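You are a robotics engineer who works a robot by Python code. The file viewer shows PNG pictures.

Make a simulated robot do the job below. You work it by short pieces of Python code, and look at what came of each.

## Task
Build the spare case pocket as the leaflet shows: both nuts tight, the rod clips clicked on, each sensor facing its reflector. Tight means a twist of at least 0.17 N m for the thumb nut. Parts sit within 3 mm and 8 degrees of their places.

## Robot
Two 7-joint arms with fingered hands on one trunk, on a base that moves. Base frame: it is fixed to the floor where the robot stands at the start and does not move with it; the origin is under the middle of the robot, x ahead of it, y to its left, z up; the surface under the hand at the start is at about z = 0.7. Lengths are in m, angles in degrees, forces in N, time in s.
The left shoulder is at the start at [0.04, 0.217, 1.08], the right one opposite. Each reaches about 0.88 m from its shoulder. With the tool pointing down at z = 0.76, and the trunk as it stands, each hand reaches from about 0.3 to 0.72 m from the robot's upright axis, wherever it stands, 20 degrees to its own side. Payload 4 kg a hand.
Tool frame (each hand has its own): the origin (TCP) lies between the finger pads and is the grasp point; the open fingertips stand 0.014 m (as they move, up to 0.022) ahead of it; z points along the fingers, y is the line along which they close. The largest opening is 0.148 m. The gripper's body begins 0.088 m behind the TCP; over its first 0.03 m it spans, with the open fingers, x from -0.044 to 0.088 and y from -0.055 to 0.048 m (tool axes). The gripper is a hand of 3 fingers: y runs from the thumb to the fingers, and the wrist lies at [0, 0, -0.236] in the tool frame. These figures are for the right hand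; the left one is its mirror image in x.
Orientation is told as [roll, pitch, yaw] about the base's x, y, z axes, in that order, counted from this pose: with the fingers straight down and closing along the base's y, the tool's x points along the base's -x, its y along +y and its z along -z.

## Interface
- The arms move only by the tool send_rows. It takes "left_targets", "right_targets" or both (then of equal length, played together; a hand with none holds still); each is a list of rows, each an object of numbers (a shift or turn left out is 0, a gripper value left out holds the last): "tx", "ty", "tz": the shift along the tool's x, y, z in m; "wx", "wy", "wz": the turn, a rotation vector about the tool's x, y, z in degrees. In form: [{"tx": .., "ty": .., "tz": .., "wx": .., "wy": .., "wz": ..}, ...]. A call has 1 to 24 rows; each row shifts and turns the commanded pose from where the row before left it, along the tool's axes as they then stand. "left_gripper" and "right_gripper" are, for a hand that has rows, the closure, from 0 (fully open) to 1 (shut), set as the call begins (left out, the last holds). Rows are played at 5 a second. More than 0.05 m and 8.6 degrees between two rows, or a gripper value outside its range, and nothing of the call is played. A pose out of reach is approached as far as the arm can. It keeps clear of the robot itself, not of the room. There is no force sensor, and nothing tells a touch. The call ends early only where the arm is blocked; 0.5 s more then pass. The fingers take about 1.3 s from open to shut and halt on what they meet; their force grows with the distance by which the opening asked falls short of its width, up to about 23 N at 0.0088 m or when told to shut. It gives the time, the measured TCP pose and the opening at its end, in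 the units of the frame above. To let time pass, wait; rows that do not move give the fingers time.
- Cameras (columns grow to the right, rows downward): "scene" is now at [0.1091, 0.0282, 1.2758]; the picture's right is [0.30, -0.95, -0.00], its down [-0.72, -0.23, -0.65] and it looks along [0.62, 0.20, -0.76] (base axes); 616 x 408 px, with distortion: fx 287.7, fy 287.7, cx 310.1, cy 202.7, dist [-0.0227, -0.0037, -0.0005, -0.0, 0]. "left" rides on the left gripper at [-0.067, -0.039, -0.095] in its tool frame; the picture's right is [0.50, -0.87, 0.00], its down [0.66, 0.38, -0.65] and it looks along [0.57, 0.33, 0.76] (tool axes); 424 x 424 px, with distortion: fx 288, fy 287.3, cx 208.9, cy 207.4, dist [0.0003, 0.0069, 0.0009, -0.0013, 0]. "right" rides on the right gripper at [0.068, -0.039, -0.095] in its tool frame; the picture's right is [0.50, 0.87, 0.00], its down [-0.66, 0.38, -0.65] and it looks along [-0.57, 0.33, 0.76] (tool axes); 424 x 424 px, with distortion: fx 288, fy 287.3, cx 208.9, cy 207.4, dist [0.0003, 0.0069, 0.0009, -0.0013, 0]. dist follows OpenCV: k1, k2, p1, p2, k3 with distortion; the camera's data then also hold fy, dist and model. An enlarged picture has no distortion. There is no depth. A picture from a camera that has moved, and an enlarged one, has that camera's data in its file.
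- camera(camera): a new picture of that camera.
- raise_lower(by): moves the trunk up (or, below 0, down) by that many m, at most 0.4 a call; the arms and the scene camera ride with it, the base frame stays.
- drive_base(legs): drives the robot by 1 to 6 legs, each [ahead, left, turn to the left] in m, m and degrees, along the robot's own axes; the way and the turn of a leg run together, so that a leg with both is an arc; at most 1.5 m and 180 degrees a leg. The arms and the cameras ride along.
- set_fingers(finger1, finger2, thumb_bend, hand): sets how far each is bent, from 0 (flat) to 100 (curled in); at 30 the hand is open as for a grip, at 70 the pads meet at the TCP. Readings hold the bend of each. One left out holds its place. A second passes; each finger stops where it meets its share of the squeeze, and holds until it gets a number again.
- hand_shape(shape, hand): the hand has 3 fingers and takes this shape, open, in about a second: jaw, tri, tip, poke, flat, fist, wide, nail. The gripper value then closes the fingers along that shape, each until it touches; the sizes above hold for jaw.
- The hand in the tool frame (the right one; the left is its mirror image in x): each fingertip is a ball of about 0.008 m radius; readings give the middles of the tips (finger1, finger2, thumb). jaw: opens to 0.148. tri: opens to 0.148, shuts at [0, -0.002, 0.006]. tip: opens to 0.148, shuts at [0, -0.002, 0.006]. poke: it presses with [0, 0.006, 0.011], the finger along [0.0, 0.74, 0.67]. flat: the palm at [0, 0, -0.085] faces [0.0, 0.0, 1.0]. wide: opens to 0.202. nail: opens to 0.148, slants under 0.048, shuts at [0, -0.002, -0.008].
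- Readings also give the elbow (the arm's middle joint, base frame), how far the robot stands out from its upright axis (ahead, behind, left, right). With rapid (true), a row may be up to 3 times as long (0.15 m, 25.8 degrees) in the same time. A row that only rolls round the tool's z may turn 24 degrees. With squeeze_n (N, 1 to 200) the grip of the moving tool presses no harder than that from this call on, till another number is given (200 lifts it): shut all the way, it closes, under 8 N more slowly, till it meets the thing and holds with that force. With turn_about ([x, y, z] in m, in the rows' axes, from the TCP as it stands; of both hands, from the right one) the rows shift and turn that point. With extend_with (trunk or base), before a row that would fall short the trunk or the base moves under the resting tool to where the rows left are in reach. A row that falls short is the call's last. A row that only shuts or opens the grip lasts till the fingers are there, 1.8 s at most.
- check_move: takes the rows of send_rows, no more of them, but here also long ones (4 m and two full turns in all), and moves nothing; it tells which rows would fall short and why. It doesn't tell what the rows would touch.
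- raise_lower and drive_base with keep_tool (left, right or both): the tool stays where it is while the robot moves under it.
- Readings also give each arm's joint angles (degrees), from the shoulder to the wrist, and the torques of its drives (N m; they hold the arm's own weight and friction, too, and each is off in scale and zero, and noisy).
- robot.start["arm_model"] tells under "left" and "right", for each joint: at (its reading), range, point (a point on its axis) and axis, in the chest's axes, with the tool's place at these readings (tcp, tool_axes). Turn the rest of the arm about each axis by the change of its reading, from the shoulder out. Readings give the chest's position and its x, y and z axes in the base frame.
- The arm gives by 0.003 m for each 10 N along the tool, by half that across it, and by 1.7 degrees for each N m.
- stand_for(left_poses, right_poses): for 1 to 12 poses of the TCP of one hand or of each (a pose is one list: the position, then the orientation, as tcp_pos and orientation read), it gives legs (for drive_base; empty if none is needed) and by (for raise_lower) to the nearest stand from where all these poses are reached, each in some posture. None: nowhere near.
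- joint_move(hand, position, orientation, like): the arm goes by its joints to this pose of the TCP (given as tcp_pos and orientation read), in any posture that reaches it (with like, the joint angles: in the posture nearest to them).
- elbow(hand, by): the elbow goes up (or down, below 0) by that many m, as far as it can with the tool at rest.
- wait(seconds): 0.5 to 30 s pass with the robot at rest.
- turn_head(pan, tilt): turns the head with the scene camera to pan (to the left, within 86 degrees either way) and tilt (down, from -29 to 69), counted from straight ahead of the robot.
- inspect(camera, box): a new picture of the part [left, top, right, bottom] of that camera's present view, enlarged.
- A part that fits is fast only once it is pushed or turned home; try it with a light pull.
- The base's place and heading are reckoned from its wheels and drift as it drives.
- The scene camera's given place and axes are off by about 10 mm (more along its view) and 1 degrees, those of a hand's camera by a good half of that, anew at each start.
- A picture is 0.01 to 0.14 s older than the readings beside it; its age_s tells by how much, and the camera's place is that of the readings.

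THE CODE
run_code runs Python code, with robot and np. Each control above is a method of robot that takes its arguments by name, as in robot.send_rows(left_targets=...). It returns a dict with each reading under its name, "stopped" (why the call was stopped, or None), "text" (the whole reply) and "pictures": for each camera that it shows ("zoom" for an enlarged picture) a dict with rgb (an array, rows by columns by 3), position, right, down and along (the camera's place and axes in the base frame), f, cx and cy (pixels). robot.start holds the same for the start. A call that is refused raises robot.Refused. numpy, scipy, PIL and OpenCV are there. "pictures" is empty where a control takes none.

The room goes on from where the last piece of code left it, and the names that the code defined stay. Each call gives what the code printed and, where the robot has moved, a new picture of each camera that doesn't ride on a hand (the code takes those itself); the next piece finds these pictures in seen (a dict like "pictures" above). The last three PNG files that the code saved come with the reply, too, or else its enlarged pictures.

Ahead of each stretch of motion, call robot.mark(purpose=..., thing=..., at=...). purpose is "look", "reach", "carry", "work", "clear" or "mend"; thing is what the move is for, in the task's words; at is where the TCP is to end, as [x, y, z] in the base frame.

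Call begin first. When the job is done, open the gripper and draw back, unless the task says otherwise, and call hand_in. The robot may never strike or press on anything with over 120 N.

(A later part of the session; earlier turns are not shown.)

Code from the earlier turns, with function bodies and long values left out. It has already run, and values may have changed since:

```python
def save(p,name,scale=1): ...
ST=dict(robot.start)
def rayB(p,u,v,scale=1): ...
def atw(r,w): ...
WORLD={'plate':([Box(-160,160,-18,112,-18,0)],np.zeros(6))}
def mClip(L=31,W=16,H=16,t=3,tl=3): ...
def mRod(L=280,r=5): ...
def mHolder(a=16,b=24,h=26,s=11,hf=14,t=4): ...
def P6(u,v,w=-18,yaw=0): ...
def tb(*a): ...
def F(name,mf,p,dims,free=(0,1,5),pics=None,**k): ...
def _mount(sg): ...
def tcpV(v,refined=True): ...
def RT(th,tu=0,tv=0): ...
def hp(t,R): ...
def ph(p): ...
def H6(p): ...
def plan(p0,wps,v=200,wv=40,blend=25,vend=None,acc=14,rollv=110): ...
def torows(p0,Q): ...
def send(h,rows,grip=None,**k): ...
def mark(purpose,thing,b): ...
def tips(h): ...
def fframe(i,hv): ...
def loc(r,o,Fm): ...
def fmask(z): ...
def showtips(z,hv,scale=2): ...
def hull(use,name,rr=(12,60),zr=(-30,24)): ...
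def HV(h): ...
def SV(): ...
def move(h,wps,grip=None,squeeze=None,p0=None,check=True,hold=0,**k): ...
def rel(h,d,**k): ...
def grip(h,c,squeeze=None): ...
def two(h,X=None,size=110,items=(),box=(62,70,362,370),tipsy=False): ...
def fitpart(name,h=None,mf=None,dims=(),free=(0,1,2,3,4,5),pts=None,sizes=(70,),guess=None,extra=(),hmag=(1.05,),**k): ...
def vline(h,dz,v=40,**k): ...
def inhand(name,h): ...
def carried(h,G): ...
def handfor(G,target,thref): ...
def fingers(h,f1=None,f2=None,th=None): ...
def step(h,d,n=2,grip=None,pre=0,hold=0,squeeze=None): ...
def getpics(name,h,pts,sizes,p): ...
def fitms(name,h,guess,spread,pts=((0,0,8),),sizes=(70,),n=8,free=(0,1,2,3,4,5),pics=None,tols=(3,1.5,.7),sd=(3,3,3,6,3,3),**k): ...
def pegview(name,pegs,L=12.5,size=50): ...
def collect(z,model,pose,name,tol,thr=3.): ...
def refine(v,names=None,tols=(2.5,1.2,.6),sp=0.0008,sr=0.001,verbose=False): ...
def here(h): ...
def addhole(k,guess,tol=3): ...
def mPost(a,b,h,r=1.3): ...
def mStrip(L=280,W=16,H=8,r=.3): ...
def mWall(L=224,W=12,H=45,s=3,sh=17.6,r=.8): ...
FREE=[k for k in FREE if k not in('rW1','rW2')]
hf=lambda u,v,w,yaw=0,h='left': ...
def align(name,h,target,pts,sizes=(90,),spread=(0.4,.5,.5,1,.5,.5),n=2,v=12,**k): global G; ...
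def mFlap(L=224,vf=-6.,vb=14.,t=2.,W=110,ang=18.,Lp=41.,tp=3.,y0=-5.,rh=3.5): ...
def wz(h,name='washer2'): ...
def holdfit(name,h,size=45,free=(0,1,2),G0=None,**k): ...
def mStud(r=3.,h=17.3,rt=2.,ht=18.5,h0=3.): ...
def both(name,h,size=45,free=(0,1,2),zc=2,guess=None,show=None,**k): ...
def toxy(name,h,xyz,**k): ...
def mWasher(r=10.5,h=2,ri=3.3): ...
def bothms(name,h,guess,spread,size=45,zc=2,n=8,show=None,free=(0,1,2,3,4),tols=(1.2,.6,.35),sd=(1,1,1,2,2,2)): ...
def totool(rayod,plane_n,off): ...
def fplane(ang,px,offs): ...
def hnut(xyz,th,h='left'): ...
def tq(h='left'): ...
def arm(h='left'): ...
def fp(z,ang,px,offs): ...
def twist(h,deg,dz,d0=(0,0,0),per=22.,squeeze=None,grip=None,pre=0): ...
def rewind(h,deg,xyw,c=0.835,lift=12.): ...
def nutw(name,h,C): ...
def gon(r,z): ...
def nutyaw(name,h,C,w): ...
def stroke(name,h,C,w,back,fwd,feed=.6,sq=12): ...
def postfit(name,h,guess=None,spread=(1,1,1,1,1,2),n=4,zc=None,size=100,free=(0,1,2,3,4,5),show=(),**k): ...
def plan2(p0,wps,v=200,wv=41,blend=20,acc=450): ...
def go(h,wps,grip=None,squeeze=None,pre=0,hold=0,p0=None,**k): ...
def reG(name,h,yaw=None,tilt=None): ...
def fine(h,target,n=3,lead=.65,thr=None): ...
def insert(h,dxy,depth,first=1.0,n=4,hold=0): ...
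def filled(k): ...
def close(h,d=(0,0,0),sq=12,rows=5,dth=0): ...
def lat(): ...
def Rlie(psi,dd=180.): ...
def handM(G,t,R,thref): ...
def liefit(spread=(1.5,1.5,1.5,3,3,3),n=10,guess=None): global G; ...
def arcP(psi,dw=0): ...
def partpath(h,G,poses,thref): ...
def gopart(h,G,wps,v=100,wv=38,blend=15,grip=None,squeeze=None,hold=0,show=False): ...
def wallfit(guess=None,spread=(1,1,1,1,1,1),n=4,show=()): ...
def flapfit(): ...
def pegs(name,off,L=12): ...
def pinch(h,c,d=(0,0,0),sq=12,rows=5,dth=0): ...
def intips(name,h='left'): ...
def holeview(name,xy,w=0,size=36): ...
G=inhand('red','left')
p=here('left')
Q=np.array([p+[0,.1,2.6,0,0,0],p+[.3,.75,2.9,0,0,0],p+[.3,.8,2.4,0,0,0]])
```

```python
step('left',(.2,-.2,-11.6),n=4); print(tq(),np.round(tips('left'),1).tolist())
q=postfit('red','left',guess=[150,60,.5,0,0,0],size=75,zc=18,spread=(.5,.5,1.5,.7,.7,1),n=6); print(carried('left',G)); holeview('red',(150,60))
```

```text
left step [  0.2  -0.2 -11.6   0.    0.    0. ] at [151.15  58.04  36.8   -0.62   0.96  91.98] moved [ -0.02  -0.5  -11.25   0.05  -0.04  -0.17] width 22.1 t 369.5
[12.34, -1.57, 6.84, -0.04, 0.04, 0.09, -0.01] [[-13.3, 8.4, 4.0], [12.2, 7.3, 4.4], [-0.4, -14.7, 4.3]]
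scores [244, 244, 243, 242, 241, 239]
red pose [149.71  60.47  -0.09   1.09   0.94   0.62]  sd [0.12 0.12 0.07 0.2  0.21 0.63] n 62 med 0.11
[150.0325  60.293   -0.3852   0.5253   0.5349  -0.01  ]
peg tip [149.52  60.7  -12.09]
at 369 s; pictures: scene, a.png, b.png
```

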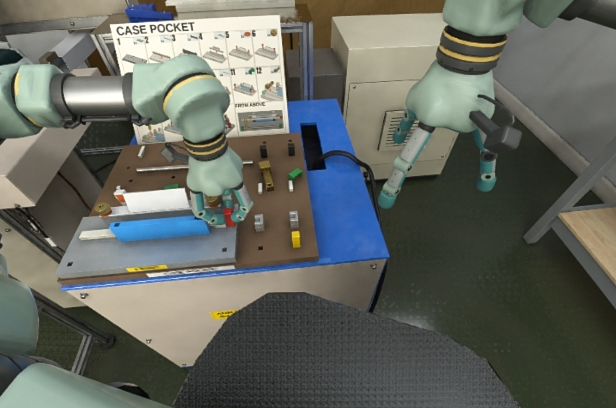

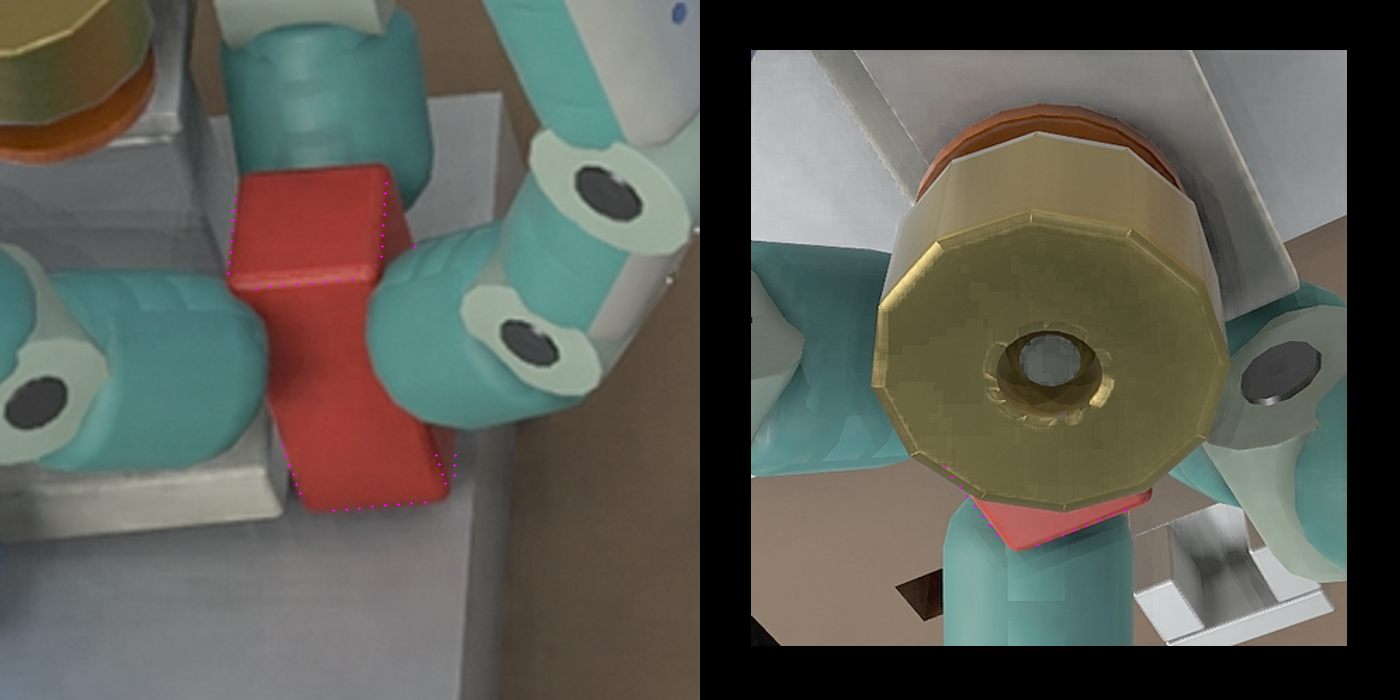

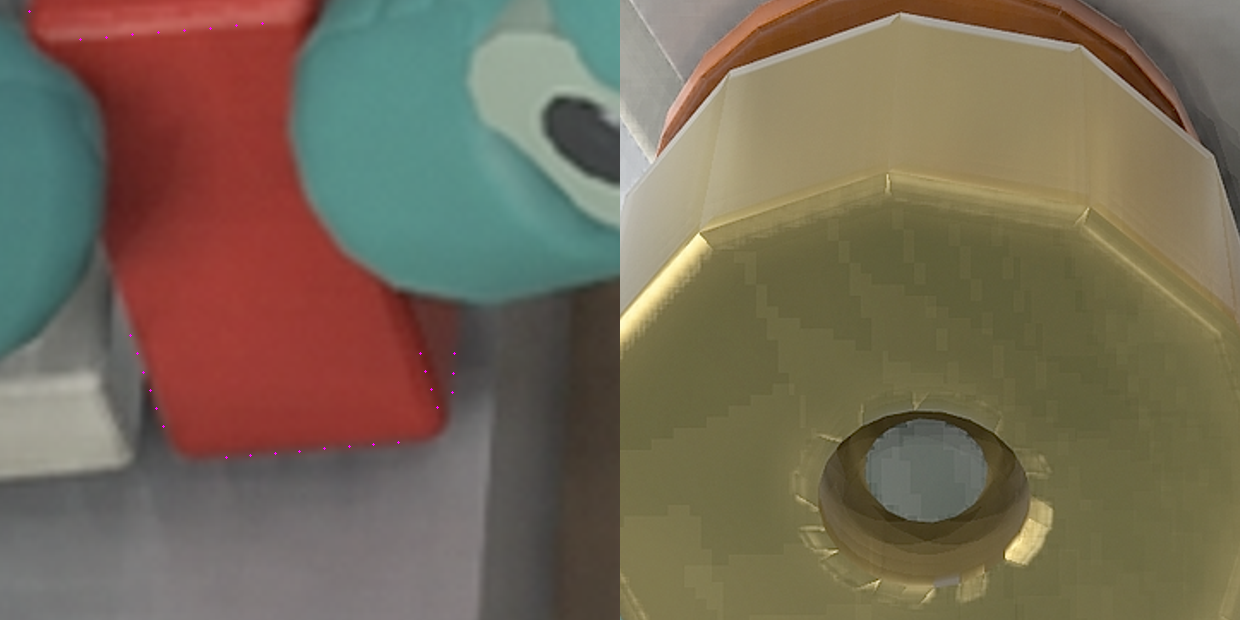

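```python
import inspect as _i
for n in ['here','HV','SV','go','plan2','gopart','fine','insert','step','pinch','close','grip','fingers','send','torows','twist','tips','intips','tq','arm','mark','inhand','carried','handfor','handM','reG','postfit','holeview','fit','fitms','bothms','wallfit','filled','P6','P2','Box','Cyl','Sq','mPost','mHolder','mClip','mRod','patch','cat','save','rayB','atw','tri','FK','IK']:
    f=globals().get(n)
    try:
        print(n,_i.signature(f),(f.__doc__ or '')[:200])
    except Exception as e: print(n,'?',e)
print({k:(np.round(v[1],1).tolist()) for k,v in WORLD.items()})
print(here('left'))
```

```text
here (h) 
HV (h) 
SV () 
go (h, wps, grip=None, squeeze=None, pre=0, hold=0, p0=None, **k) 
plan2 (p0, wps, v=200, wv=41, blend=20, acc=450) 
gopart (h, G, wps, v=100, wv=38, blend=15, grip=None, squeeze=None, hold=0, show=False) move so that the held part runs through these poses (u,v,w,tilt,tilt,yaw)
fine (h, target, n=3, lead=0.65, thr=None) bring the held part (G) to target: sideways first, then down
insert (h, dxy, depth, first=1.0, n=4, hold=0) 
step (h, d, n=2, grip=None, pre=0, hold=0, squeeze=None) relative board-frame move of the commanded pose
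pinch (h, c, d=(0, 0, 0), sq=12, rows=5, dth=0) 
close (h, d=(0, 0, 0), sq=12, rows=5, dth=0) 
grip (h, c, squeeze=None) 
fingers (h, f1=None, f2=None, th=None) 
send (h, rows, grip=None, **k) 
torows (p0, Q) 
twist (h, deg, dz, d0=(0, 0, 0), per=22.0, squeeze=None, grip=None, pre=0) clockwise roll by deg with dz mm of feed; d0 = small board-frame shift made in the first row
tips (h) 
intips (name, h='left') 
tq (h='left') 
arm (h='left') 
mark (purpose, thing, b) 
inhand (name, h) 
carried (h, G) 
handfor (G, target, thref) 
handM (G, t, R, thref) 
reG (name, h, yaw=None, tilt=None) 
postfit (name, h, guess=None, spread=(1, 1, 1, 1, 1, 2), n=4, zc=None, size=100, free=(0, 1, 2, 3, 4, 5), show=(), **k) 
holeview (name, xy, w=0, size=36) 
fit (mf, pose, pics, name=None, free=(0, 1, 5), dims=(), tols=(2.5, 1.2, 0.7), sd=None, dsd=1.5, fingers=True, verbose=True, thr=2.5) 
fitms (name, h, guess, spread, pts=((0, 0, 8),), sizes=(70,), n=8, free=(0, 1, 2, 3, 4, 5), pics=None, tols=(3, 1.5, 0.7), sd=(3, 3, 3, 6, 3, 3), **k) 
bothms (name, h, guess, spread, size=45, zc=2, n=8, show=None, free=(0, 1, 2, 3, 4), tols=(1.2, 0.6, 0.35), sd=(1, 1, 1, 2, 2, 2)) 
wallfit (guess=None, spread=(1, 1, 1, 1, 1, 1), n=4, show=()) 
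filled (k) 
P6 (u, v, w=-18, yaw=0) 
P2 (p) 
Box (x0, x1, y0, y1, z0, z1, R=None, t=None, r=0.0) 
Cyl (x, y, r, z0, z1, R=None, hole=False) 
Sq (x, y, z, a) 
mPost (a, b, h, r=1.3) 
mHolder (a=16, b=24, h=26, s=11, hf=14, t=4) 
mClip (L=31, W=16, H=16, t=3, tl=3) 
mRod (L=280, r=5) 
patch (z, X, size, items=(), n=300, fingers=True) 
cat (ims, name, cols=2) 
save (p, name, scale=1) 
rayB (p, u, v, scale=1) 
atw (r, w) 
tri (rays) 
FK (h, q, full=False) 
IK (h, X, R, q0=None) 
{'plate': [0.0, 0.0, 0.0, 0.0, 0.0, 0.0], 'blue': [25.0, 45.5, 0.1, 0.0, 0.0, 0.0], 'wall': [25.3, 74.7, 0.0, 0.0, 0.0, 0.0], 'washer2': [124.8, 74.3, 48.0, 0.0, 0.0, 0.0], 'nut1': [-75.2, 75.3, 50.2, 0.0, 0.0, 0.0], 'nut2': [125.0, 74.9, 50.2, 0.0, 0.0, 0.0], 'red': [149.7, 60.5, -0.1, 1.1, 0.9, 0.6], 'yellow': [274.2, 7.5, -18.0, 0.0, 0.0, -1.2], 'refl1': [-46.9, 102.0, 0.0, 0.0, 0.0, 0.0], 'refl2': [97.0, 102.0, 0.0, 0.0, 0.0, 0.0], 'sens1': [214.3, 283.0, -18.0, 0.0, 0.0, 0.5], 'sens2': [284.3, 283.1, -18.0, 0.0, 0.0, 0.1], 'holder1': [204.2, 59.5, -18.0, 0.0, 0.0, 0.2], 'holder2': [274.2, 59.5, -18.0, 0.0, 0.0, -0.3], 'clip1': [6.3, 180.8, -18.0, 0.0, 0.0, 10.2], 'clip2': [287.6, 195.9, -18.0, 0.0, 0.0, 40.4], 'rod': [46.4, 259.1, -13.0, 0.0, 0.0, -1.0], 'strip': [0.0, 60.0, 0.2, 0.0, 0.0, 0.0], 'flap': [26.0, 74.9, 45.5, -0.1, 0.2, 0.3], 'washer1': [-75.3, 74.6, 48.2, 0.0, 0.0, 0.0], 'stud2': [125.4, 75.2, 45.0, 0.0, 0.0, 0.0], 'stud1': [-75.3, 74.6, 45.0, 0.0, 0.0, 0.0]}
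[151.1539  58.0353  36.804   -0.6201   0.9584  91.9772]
at 369 s; pictures: none, as the robot has not moved
```

```python
import os,glob
print(os.getcwd(), sorted(glob.glob('*.png'),key=os.path.getmtime)[:60])
s=robot.camera(camera='scene')['pictures']['scene']; l=robot.camera(camera='left')['pictures']['left']
save(s,'s.png',2); save(l,'l.png',2)
print(tips('left'))
import dis
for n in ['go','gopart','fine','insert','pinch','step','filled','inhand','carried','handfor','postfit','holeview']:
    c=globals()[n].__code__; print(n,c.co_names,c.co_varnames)
```

```text
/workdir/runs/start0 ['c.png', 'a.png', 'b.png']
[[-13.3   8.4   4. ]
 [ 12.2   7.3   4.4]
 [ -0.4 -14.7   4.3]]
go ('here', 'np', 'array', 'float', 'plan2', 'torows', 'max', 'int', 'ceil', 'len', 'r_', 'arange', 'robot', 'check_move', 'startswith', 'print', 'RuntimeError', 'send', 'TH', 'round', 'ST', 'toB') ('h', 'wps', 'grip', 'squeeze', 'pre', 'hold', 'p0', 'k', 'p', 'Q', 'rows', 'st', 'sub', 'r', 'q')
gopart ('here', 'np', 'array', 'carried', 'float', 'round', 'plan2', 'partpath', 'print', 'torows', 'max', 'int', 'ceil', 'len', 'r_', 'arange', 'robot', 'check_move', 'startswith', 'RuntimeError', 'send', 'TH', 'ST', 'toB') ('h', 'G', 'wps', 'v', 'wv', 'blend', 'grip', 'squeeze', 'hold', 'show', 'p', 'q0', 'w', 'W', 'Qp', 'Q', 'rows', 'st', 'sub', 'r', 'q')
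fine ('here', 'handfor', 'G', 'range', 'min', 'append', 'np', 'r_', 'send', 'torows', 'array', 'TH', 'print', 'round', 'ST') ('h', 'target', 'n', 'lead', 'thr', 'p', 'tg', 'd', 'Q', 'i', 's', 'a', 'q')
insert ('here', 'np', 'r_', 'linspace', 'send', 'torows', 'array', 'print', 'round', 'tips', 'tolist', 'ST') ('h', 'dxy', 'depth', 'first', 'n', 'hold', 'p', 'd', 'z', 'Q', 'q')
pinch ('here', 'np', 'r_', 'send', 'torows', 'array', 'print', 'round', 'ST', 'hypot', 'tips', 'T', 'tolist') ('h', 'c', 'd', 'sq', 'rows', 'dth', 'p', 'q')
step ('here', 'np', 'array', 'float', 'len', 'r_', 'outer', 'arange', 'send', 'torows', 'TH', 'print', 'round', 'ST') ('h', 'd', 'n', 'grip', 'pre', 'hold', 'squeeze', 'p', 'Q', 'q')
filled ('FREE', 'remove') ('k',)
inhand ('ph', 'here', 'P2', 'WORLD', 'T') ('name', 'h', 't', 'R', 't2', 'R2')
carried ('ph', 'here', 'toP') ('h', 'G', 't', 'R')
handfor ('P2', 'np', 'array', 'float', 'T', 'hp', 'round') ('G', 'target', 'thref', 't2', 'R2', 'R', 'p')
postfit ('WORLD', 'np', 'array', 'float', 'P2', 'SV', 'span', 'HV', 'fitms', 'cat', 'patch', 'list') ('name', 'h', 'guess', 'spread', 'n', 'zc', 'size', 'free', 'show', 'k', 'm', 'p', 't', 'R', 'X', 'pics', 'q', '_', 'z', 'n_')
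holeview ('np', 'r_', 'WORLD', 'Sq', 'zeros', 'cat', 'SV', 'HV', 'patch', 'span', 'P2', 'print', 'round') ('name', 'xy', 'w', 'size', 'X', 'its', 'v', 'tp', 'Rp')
at 369 s; pictures: s.png, l.png
```

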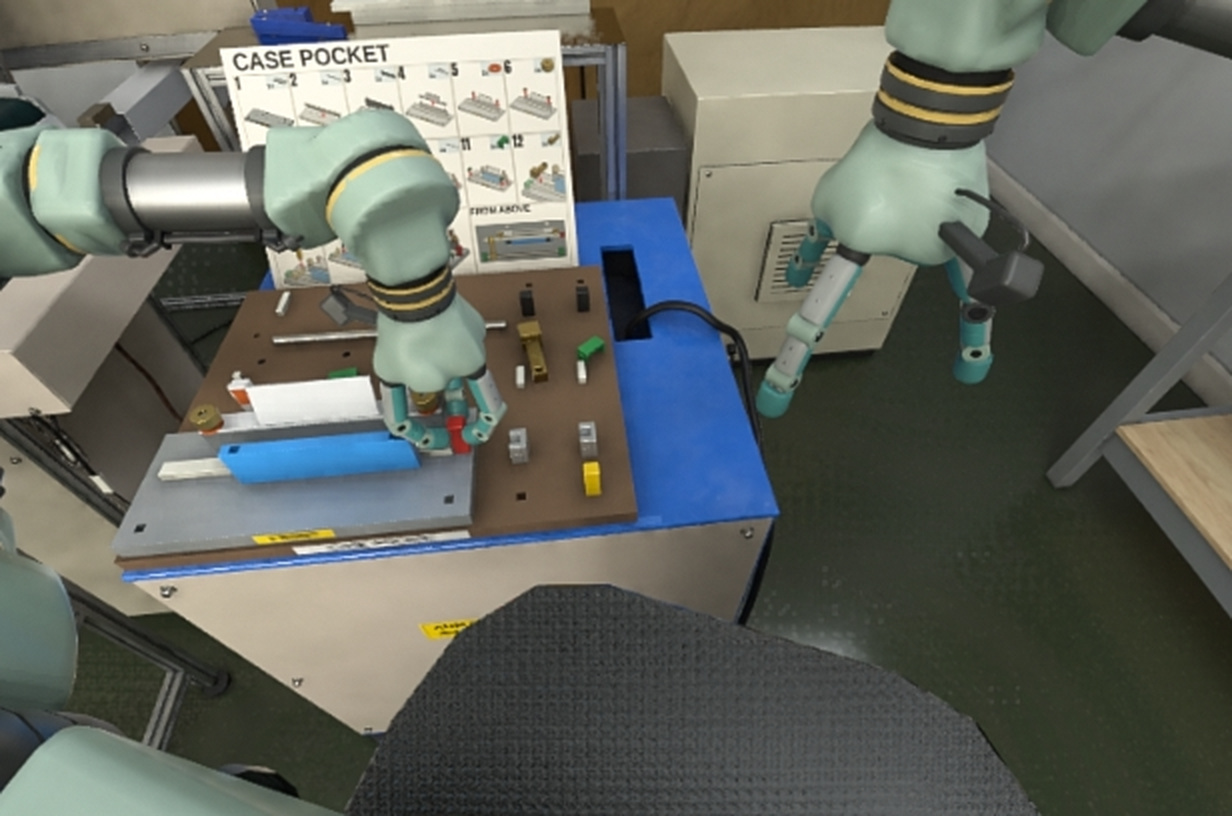

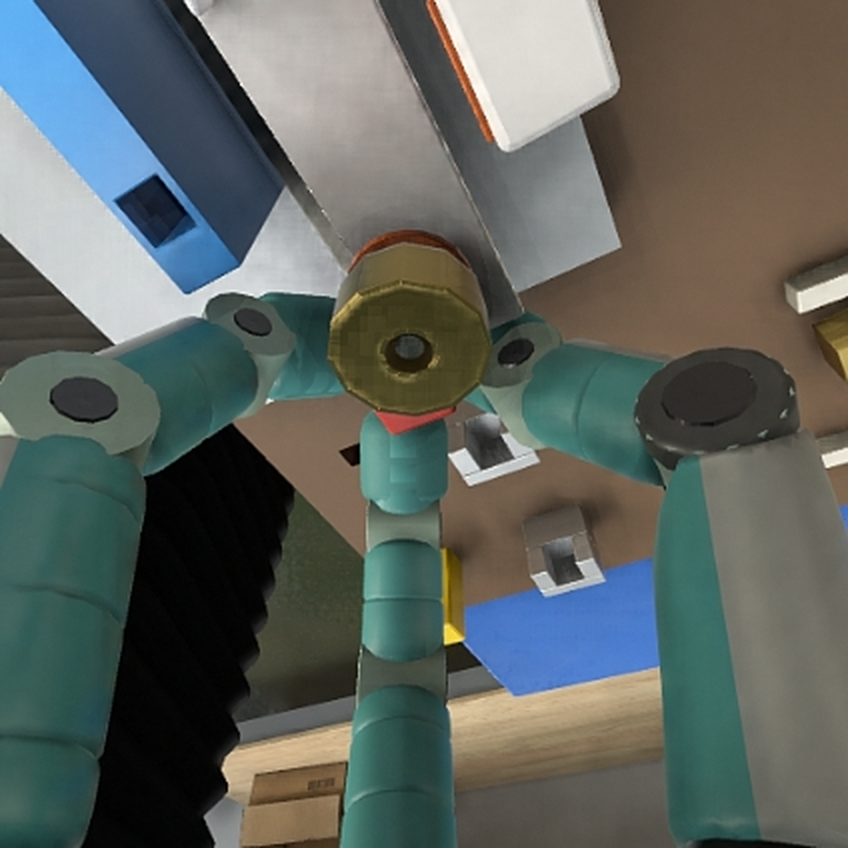

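```python
arm('left')
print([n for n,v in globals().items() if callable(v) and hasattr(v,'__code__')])
print(type(ST), list(ST.keys()) if hasattr(ST,'keys') else '')
print(FREE)
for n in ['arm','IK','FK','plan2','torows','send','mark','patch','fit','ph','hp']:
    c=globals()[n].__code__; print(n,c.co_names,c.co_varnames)
```

```text
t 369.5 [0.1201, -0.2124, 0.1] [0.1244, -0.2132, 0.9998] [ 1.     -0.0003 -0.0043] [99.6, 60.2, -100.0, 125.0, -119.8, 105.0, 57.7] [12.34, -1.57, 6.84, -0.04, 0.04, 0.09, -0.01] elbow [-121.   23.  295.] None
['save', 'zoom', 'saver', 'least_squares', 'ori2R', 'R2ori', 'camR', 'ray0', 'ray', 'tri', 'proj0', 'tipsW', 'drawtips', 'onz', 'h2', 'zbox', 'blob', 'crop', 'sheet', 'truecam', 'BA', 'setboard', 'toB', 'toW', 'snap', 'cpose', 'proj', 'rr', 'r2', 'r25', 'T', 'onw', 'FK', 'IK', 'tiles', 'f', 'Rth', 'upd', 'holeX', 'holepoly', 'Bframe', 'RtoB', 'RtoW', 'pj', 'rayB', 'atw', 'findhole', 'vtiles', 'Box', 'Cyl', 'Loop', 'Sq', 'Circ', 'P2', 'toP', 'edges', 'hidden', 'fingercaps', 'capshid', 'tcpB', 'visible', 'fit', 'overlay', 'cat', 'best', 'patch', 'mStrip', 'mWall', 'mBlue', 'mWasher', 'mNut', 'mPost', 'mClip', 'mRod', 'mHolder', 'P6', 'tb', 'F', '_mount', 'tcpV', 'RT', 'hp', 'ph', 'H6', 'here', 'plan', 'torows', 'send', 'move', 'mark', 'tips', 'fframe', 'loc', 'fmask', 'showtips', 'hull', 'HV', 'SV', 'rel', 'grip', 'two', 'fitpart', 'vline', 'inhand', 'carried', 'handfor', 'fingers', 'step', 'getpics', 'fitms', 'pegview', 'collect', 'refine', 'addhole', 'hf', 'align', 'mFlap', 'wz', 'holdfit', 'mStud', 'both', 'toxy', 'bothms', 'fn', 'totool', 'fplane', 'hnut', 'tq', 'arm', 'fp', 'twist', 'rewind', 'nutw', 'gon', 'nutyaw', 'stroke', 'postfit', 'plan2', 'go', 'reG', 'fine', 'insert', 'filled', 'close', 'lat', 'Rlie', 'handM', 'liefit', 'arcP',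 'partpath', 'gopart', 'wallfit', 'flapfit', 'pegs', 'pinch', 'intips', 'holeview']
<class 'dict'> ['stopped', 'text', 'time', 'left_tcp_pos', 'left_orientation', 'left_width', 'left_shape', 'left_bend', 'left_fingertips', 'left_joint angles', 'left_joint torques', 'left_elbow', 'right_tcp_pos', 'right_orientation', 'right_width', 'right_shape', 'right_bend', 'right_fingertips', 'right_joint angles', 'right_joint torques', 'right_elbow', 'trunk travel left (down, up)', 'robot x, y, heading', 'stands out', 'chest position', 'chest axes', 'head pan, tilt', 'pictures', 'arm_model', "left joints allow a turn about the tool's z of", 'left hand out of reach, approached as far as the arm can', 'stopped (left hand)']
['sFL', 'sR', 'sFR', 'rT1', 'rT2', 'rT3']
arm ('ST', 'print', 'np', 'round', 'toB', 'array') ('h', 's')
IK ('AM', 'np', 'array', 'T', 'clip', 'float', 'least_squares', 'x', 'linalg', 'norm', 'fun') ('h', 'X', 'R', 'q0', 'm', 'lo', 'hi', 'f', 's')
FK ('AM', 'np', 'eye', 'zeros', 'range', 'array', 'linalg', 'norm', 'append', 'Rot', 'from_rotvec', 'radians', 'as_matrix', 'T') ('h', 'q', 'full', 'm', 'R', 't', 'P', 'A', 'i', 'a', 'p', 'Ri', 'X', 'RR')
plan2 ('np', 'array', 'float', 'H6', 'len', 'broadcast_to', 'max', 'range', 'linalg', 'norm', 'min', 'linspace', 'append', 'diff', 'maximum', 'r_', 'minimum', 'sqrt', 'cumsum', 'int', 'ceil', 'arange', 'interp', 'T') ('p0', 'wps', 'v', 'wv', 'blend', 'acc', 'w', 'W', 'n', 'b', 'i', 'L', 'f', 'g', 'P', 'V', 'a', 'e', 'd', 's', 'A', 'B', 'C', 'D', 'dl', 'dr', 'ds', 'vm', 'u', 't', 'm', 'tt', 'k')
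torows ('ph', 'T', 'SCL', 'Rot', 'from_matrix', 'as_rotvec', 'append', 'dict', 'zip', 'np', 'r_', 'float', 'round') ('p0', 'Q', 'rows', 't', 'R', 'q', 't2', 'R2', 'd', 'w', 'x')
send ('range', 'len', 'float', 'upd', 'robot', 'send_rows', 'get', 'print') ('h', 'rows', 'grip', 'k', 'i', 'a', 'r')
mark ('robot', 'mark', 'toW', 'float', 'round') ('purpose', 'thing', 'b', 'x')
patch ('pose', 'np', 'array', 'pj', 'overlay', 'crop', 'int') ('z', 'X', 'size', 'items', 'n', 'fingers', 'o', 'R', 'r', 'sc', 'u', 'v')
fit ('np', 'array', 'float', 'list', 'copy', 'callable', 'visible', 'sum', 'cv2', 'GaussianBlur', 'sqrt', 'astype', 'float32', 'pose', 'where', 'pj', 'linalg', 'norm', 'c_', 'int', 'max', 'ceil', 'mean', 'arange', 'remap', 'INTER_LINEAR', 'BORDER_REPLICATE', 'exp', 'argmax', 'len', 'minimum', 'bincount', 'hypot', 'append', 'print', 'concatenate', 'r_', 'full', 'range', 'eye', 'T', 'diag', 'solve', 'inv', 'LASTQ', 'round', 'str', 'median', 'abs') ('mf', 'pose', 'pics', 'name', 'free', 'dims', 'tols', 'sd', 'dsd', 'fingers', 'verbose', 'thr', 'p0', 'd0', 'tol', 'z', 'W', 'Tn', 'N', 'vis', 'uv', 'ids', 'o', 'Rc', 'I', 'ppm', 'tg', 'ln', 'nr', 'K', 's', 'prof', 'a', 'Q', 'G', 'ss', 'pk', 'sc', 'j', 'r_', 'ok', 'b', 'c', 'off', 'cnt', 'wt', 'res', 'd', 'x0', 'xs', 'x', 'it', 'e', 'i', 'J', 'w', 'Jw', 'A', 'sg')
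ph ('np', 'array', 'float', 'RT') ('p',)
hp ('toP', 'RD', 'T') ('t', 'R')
at 369 s; pictures: none, as the robot has not moved
```

```python
h='left'
mark('clear','red post',(152,57,80))
p=here(h)
go(h,[(p[0]+1,p[1]-1,55,0,0,p[5]),(p[0]+3,p[1]-1,76,0,0,p[5])],grip=0.86,pre=2,v=[70,120],blend=8)
print(tips(h))
filled('sR'); WORLD['red']=(WORLD['red'][0],P6(150,60,0,0))
mark('reach','rod holder',(200.2,59.5,6))
go(h,[(175,58,84,0,0,60),(200.2,59.5,45,0,0,0)],grip=0.72,v=150,blend=20)
arm(h)
q=postfit('holder1',h,spread=(1,1,0,0,0,2),free=(0,1,5),size=70,show=('red',))
```

```text
left 5 rows, at [154.37  56.23  76.09  -0.07   0.16  92.02] err [ 0.22 -0.8   0.09 -0.07  0.16  0.05] width 21.4 t 371.1 j [104.2, 60.1, -97.7, 125.1, -116.8, 109.3, 55.8] elbow [-119.   17.  312.] tq [12.8, -3.53, 7.13, -1.12, 0.0, 0.14, 0.02] None
[[-13.6   8.4   5.8]
 [ 12.3   7.4   4.8]
 [ -0.5 -16.2   5.2]]
left 12 rows, at [200.52  59.08  45.09  -0.17   0.01  -0.09] err [ 0.32 -0.42  0.09 -0.17  0.01 -0.09] width 41.0 t 373.9 j [107.5, 51.4, -108.7, 122.1, -112.5, 96.0, -26.2] elbow [-77.  38. 327.] tq [14.1, -3.17, 6.88, -1.17, 0.0, -0.02, -0.05] None
t 373.9 [0.1201, -0.2124, 0.1] [0.1258, -0.2131, 0.9967] [ 1.     -0.0003 -0.0045] [107.5, 51.4, -108.7, 122.1, -112.5, 96.0, -26.2] [14.1, -3.17, 6.88, -1.17, 0.0, -0.02, -0.05] elbow [-77.  38. 327.] None
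scores [1182, 1179, 1177, 1177]
holder1 pose [204.18  59.19 -18.     0.     0.     0.15]  sd [0.02 0.03 0.11] n 306 med 0.13
at 374 s; pictures: scene, a.png
```

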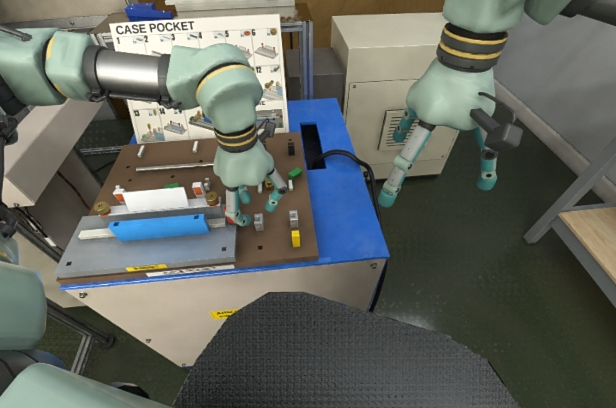

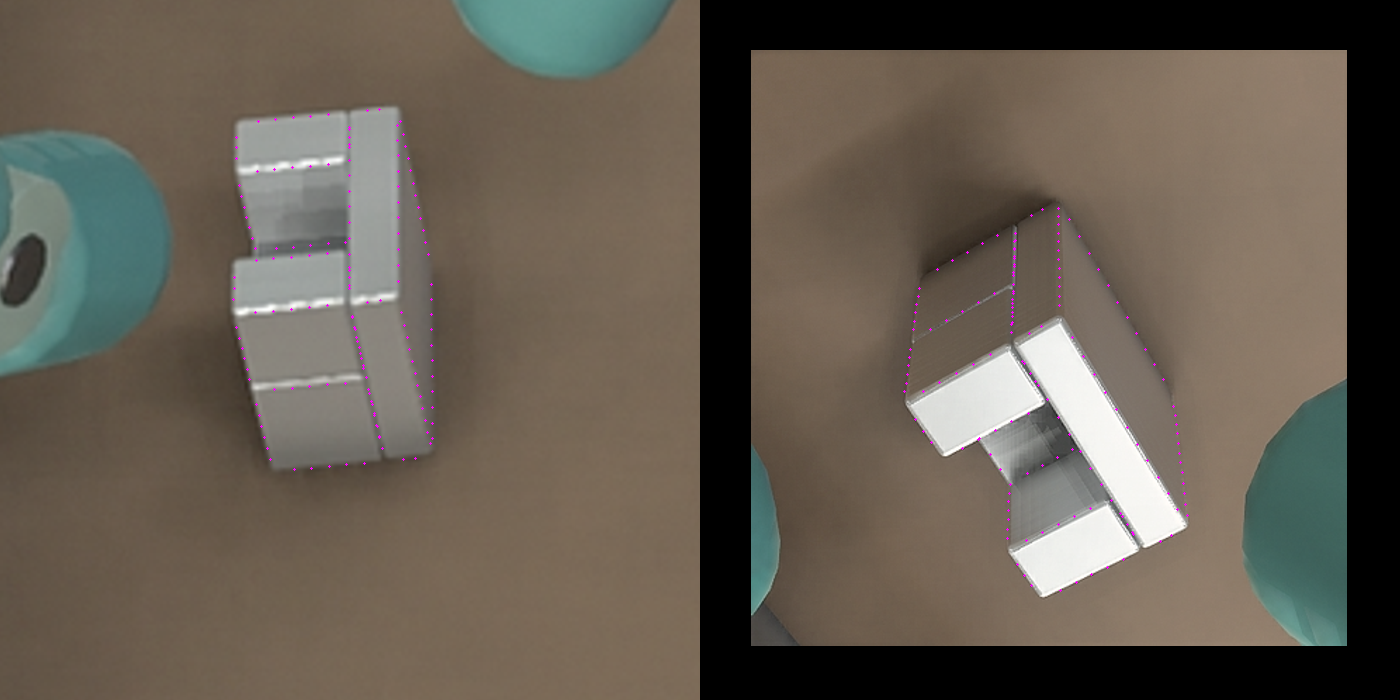

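```python
print(tips(h), ST['left_width'], ST['left_bend'])
WORLD['red']=(WORLD['red'][0],P6(150,60,0,0))
q=postfit('red',h,spread=(1,1,2,1,1,2),size=80)
```

```text
[[-24.4  13.9   6.2]
 [ 23.8  13.3   6. ]
 [ -0.4 -27.7   6.2]] 0.041 [59.0, 59.0, 58.0]
scores [219, 210, 206, 153]
red pose [149.56  60.06   0.21  -2.21   2.69  -3.28]  sd [0.18 0.17 0.17 0.31 0.36 1.01] n 68 med 0.08
at 374 s; pictures: a.png
```

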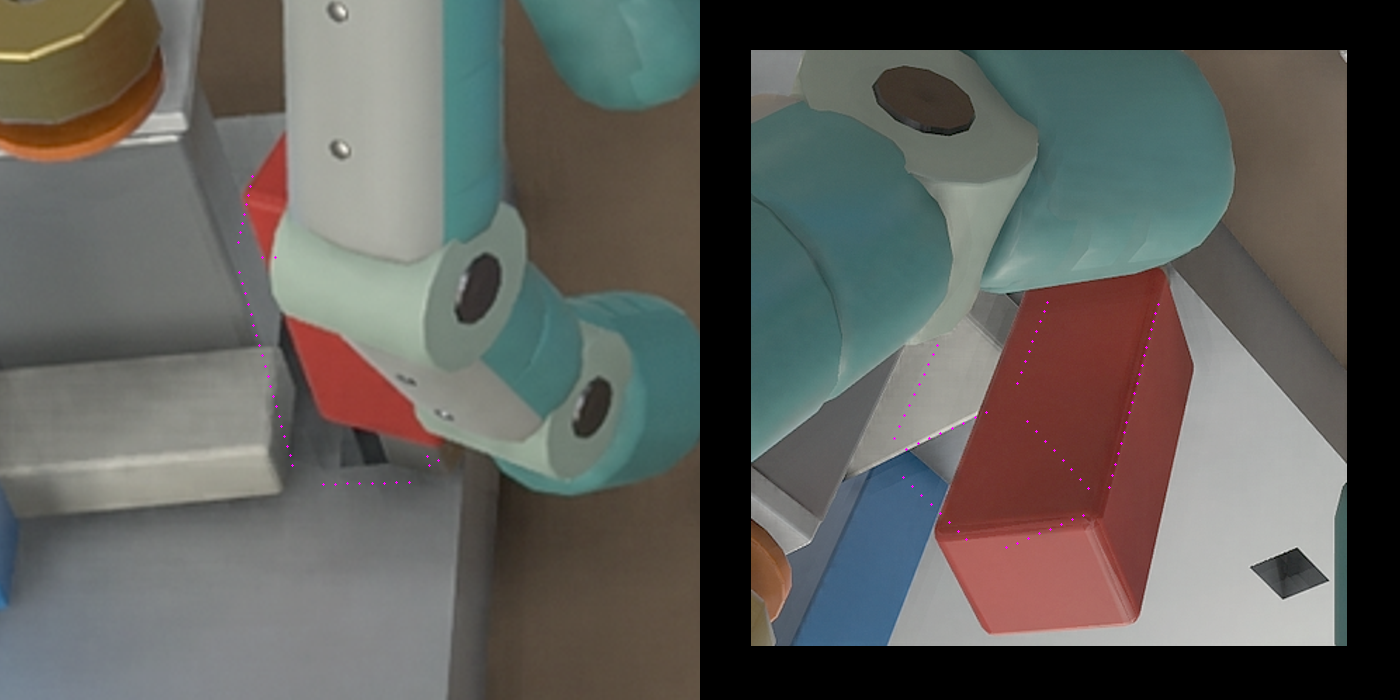

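```python
X=np.array([152,57,25.])
sv=SV(); hv=HV(h)
zs=sv.span(X,130); zh=hv.span(X,110)
save(zs,'a.png',2); save(zh,'b.png',2)
l=robot.camera(camera='left')['pictures']['left']; save(l,'c.png',2)
```

```text
at 374 s; pictures: a.png, b.png, c.png
```

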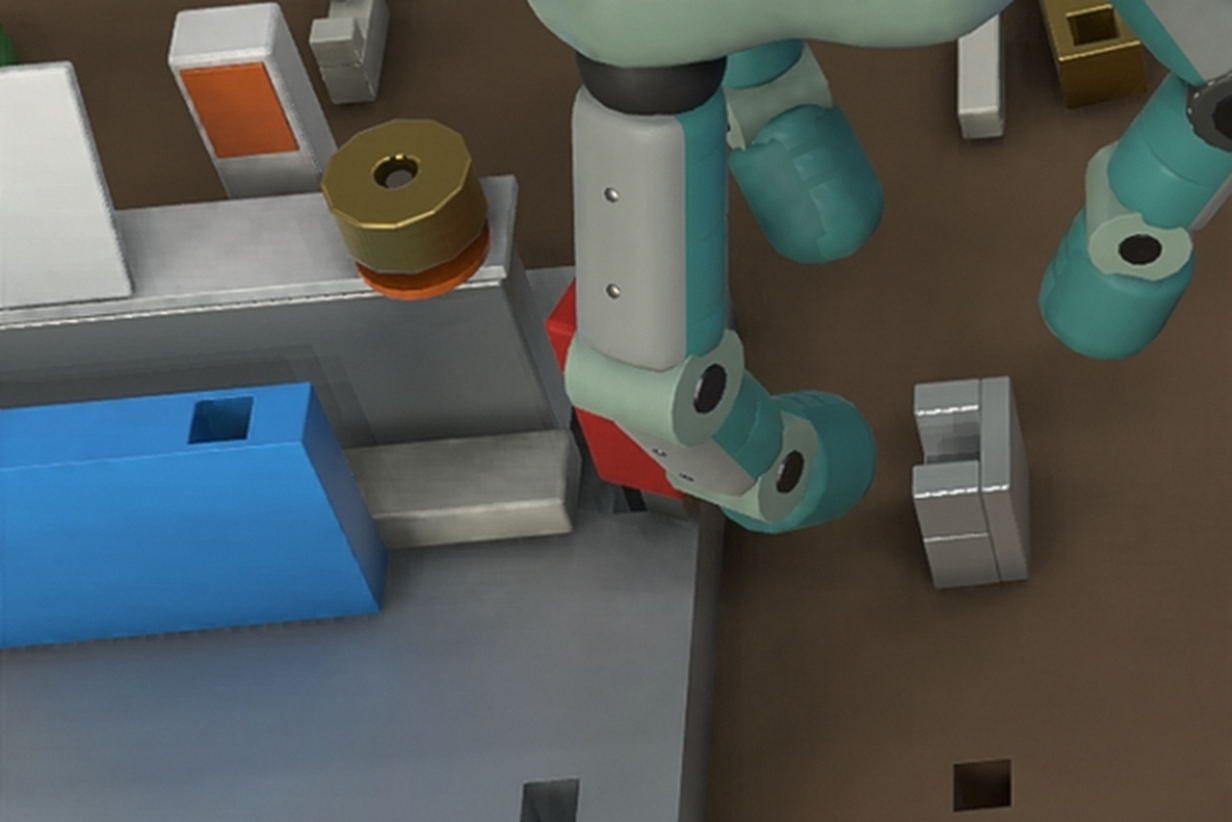

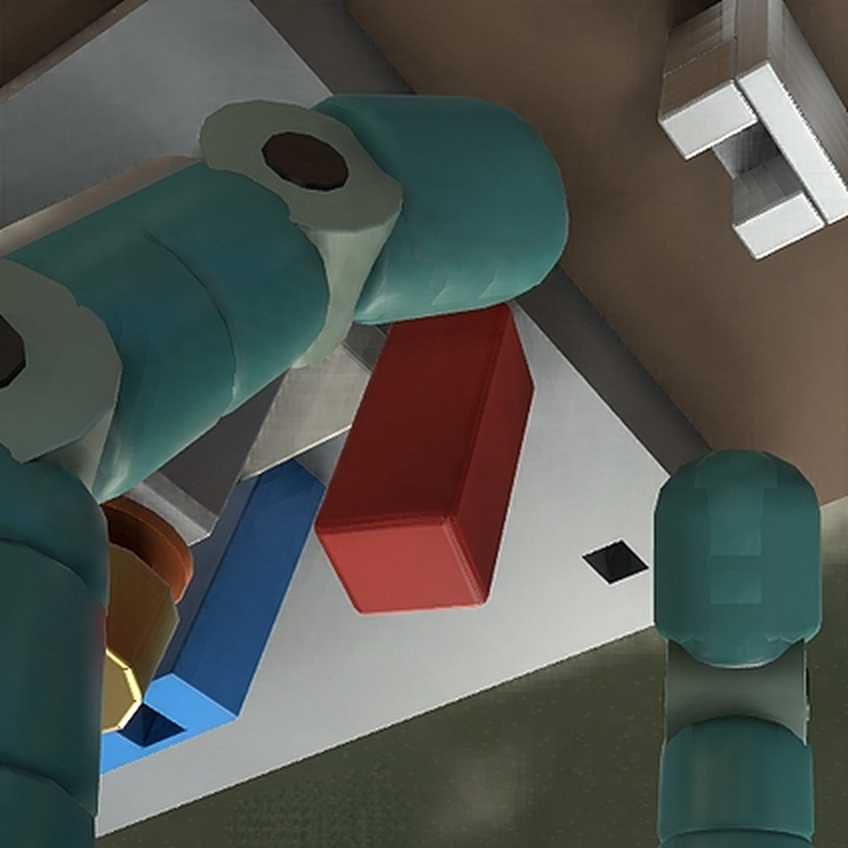

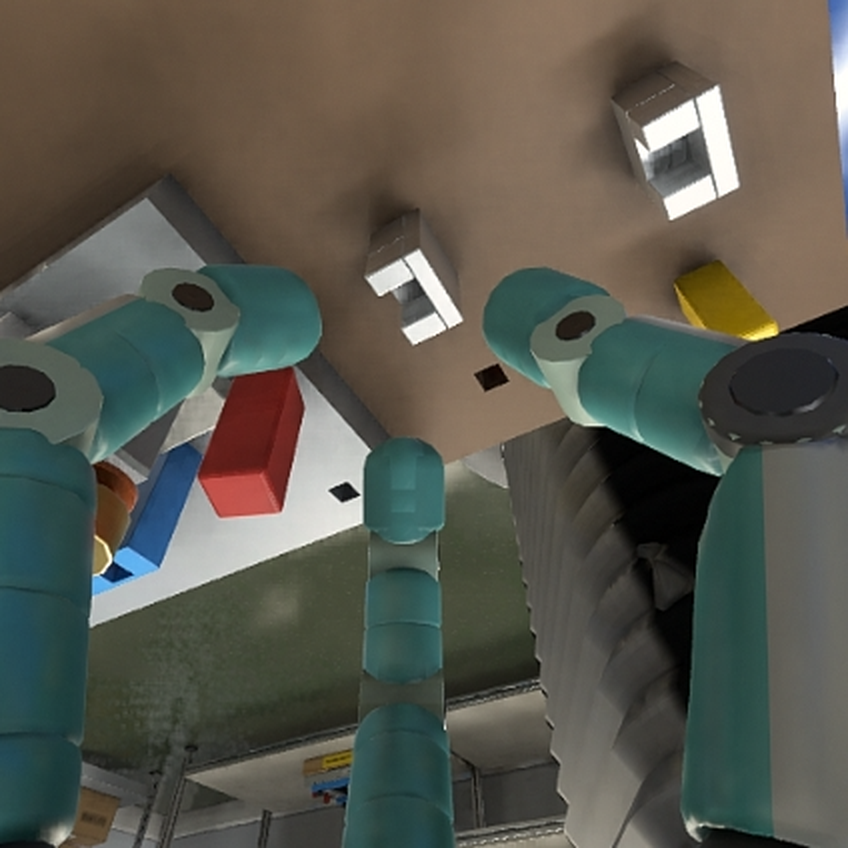

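```python
import itertools
print(WORLD['red'][0].keys() if hasattr(WORLD['red'][0],'keys') else type(WORLD['red'][0]))
obs=np.array([(316,525),(457,515),(490,601),(360,613),(510,303),(535,385)],float)
rays=[rayB(zh,u,v,2) for u,v in obs]
for w in (40,46,52):
    P=np.array([atw(r,w) for r in rays[:4]]); print(w,np.round(P,1).tolist(),np.round(np.linalg.norm(P-np.roll(P,1,0),axis=1),1), P.mean(0).round(1))
for w in (0,6,12):
    P=np.array([atw(r,w) for r in rays[4:]]); print(w,np.round(P,1).tolist())
q=postfit('red',h,guess=(156,58,12,0,0,-25),spread=(2,2,2,2,2,6),n=10,size=80)
```

```text
<class 'list'>
40 [[141.5, 59.7, 40.0], [157.5, 52.4, 40.0], [150.8, 37.7, 40.0], [134.5, 44.3, 40.0]] [16.9 17.6 16.2 17.6] [146.1  48.5  40. ]
46 [[147.6, 63.6, 46.0], [162.6, 56.7, 46.0], [156.3, 42.9, 46.0], [141.0, 49.1, 46.0]] [15.9 16.5 15.2 16.5] [151.8  53.1  46. ]
52 [[153.6, 67.5, 52.0], [167.7, 61.1, 52.0], [161.7, 48.1, 52.0], [147.4, 53.9, 52.0]] [14.9 15.4 14.3 15.5] [157.6  57.6  52. ]
0 [[159.1, 54.4, 0.0], [152.8, 40.1, 0.0]]
6 [[162.7, 57.4, 6.0], [156.6, 43.7, 6.0]]
12 [[166.2, 60.4, 12.0], [160.4, 47.3, 12.0]]
scores [569, 568, 567, 567, 567, 546, 523, 508, 286, 224]
red pose [156.43  57.24  11.89   0.12   0.26 -27.04]  sd [0.05 0.07 0.08 0.15 0.13 0.25] n 141 med 0.06
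at 374 s; pictures: a.png
```

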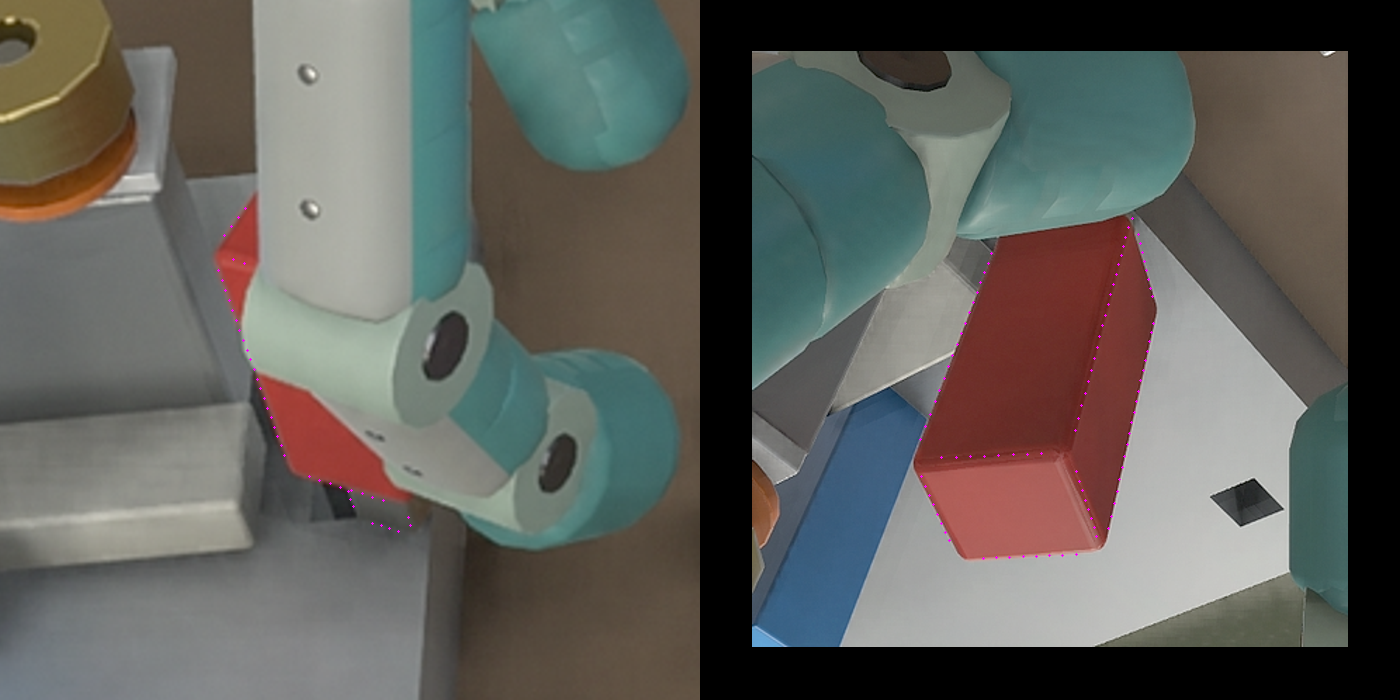

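```python
FREE.append('sR') if 'sR' not in FREE else None
r=WORLD['red'][1]; print(r)
th=68; c0=np.array(r[:2])-1.7*np.array([np.cos(np.radians(th)),np.sin(np.radians(th))])
mark('mend','red post',(c0[0],c0[1],50))
go(h,[(198,59,86,0,0,10),(c0[0]+2,c0[1],88,0,0,th-2),(c0[0],c0[1],70,0,0,th)],grip=0.78,v=[150,150,80],blend=[14,8])
print(tips(h),ST['left_bend'])
q=postfit('red',h,spread=(.5,.5,.5,1,1,2),n=4,size=80)
```

```text
[156.4287  57.2449  11.8898   0.1197   0.2557 -27.043 ]
left 11 rows, at [155.76  56.54  70.45   0.25  -0.49  68.05] err [-0.03  0.88  0.45  0.25 -0.49  0.05] width 32.1 t 376.6 j [106.4, 60.1, -101.3, 125.6, -115.5, 105.7, 33.7] elbow [-122.   17.  312.] tq [11.87, -2.63, 6.65, -0.52, -0.16, 0.0, -0.03] None
[[-21.8  11.5   6.1]
 [ 20.8  12.1   6.4]
 [ -0.4 -23.8   6.5]] [61.0, 62.0, 61.0]
scores [668, 667, 661, 661]
red pose [156.47  57.3   12.11   0.     0.18 -25.43]  sd [0.04 0.05 0.06 0.11 0.09 0.31] n 183 med 0.11
at 377 s; pictures: scene, a.png
```

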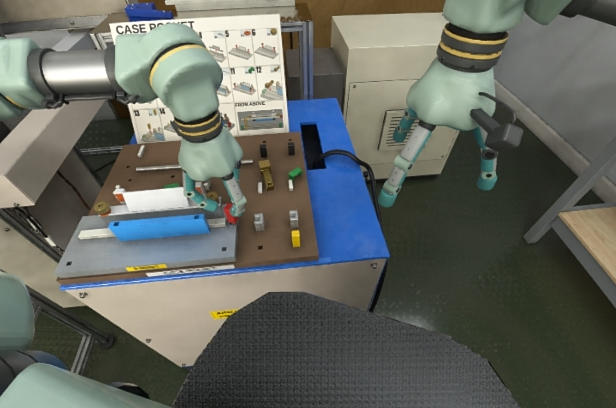

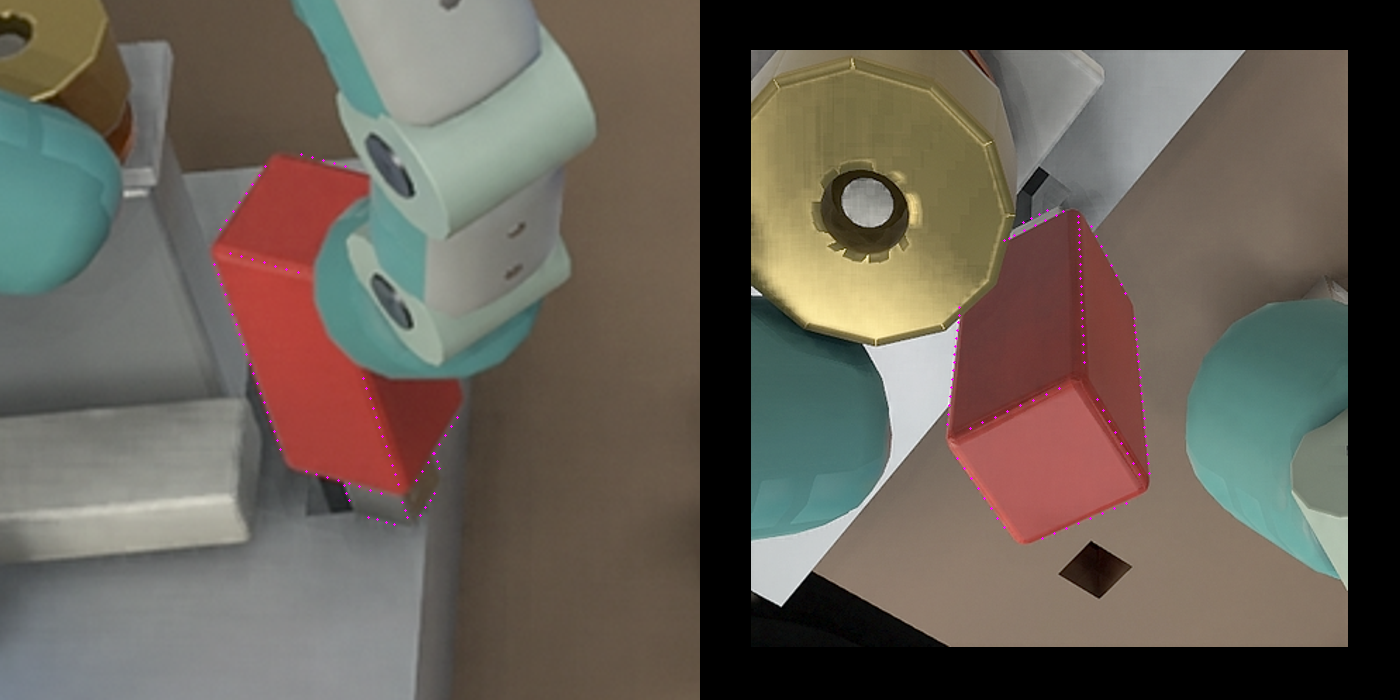

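```python
go(h,[(155.8,55.75,49.8,0,0,67)],v=60)
p=here(h); e=np.array([155.8,55.75,49.8])-p[:3]; print(e)
if np.abs(e[:2]).max()<1.0:
    pinch(h,0.926,d=(e[0]*.6,e[1]*.6,0),sq=12)
    print(ST['left_width'],ST['left_bend'])
    q=postfit('red',h,spread=(1,1,.5,2,2,3),n=6,size=80)
```

```text
left 3 rows, at [155.6   55.99  48.91   0.1    0.15  67.11] err [-0.2   0.24 -0.89  0.1   0.15  0.11] width 32.1 t 377.5 j [105.4, 59.6, -104.2, 125.9, -116.4, 102.5, 34.8] elbow [-117.   21.  309.] tq [13.08, -3.29, 7.02, -0.85, 0.0, -0.01, -0.03] None
[ 0.1976 -0.2417  0.8867]
pinched at [155.75  56.01  49.21   0.12   0.13  67.09] width 16.8 r [15.3 14.5 14.1] tips [[-13.7, 6.9, 5.9], [12.4, 7.6, 4.8], [0.4, -14.1, 4.6]] t 379.4
0.0168 [67.0, 67.0, 66.0]
scores [450, 442, 432, 432, 429, 423]
red pose [156.3   56.6   12.95   0.64  -0.18 -23.71]  sd [0.04 0.06 0.06 0.11 0.09 0.4 ] n 120 med 0.10
at 379 s; pictures: scene, a.png
```

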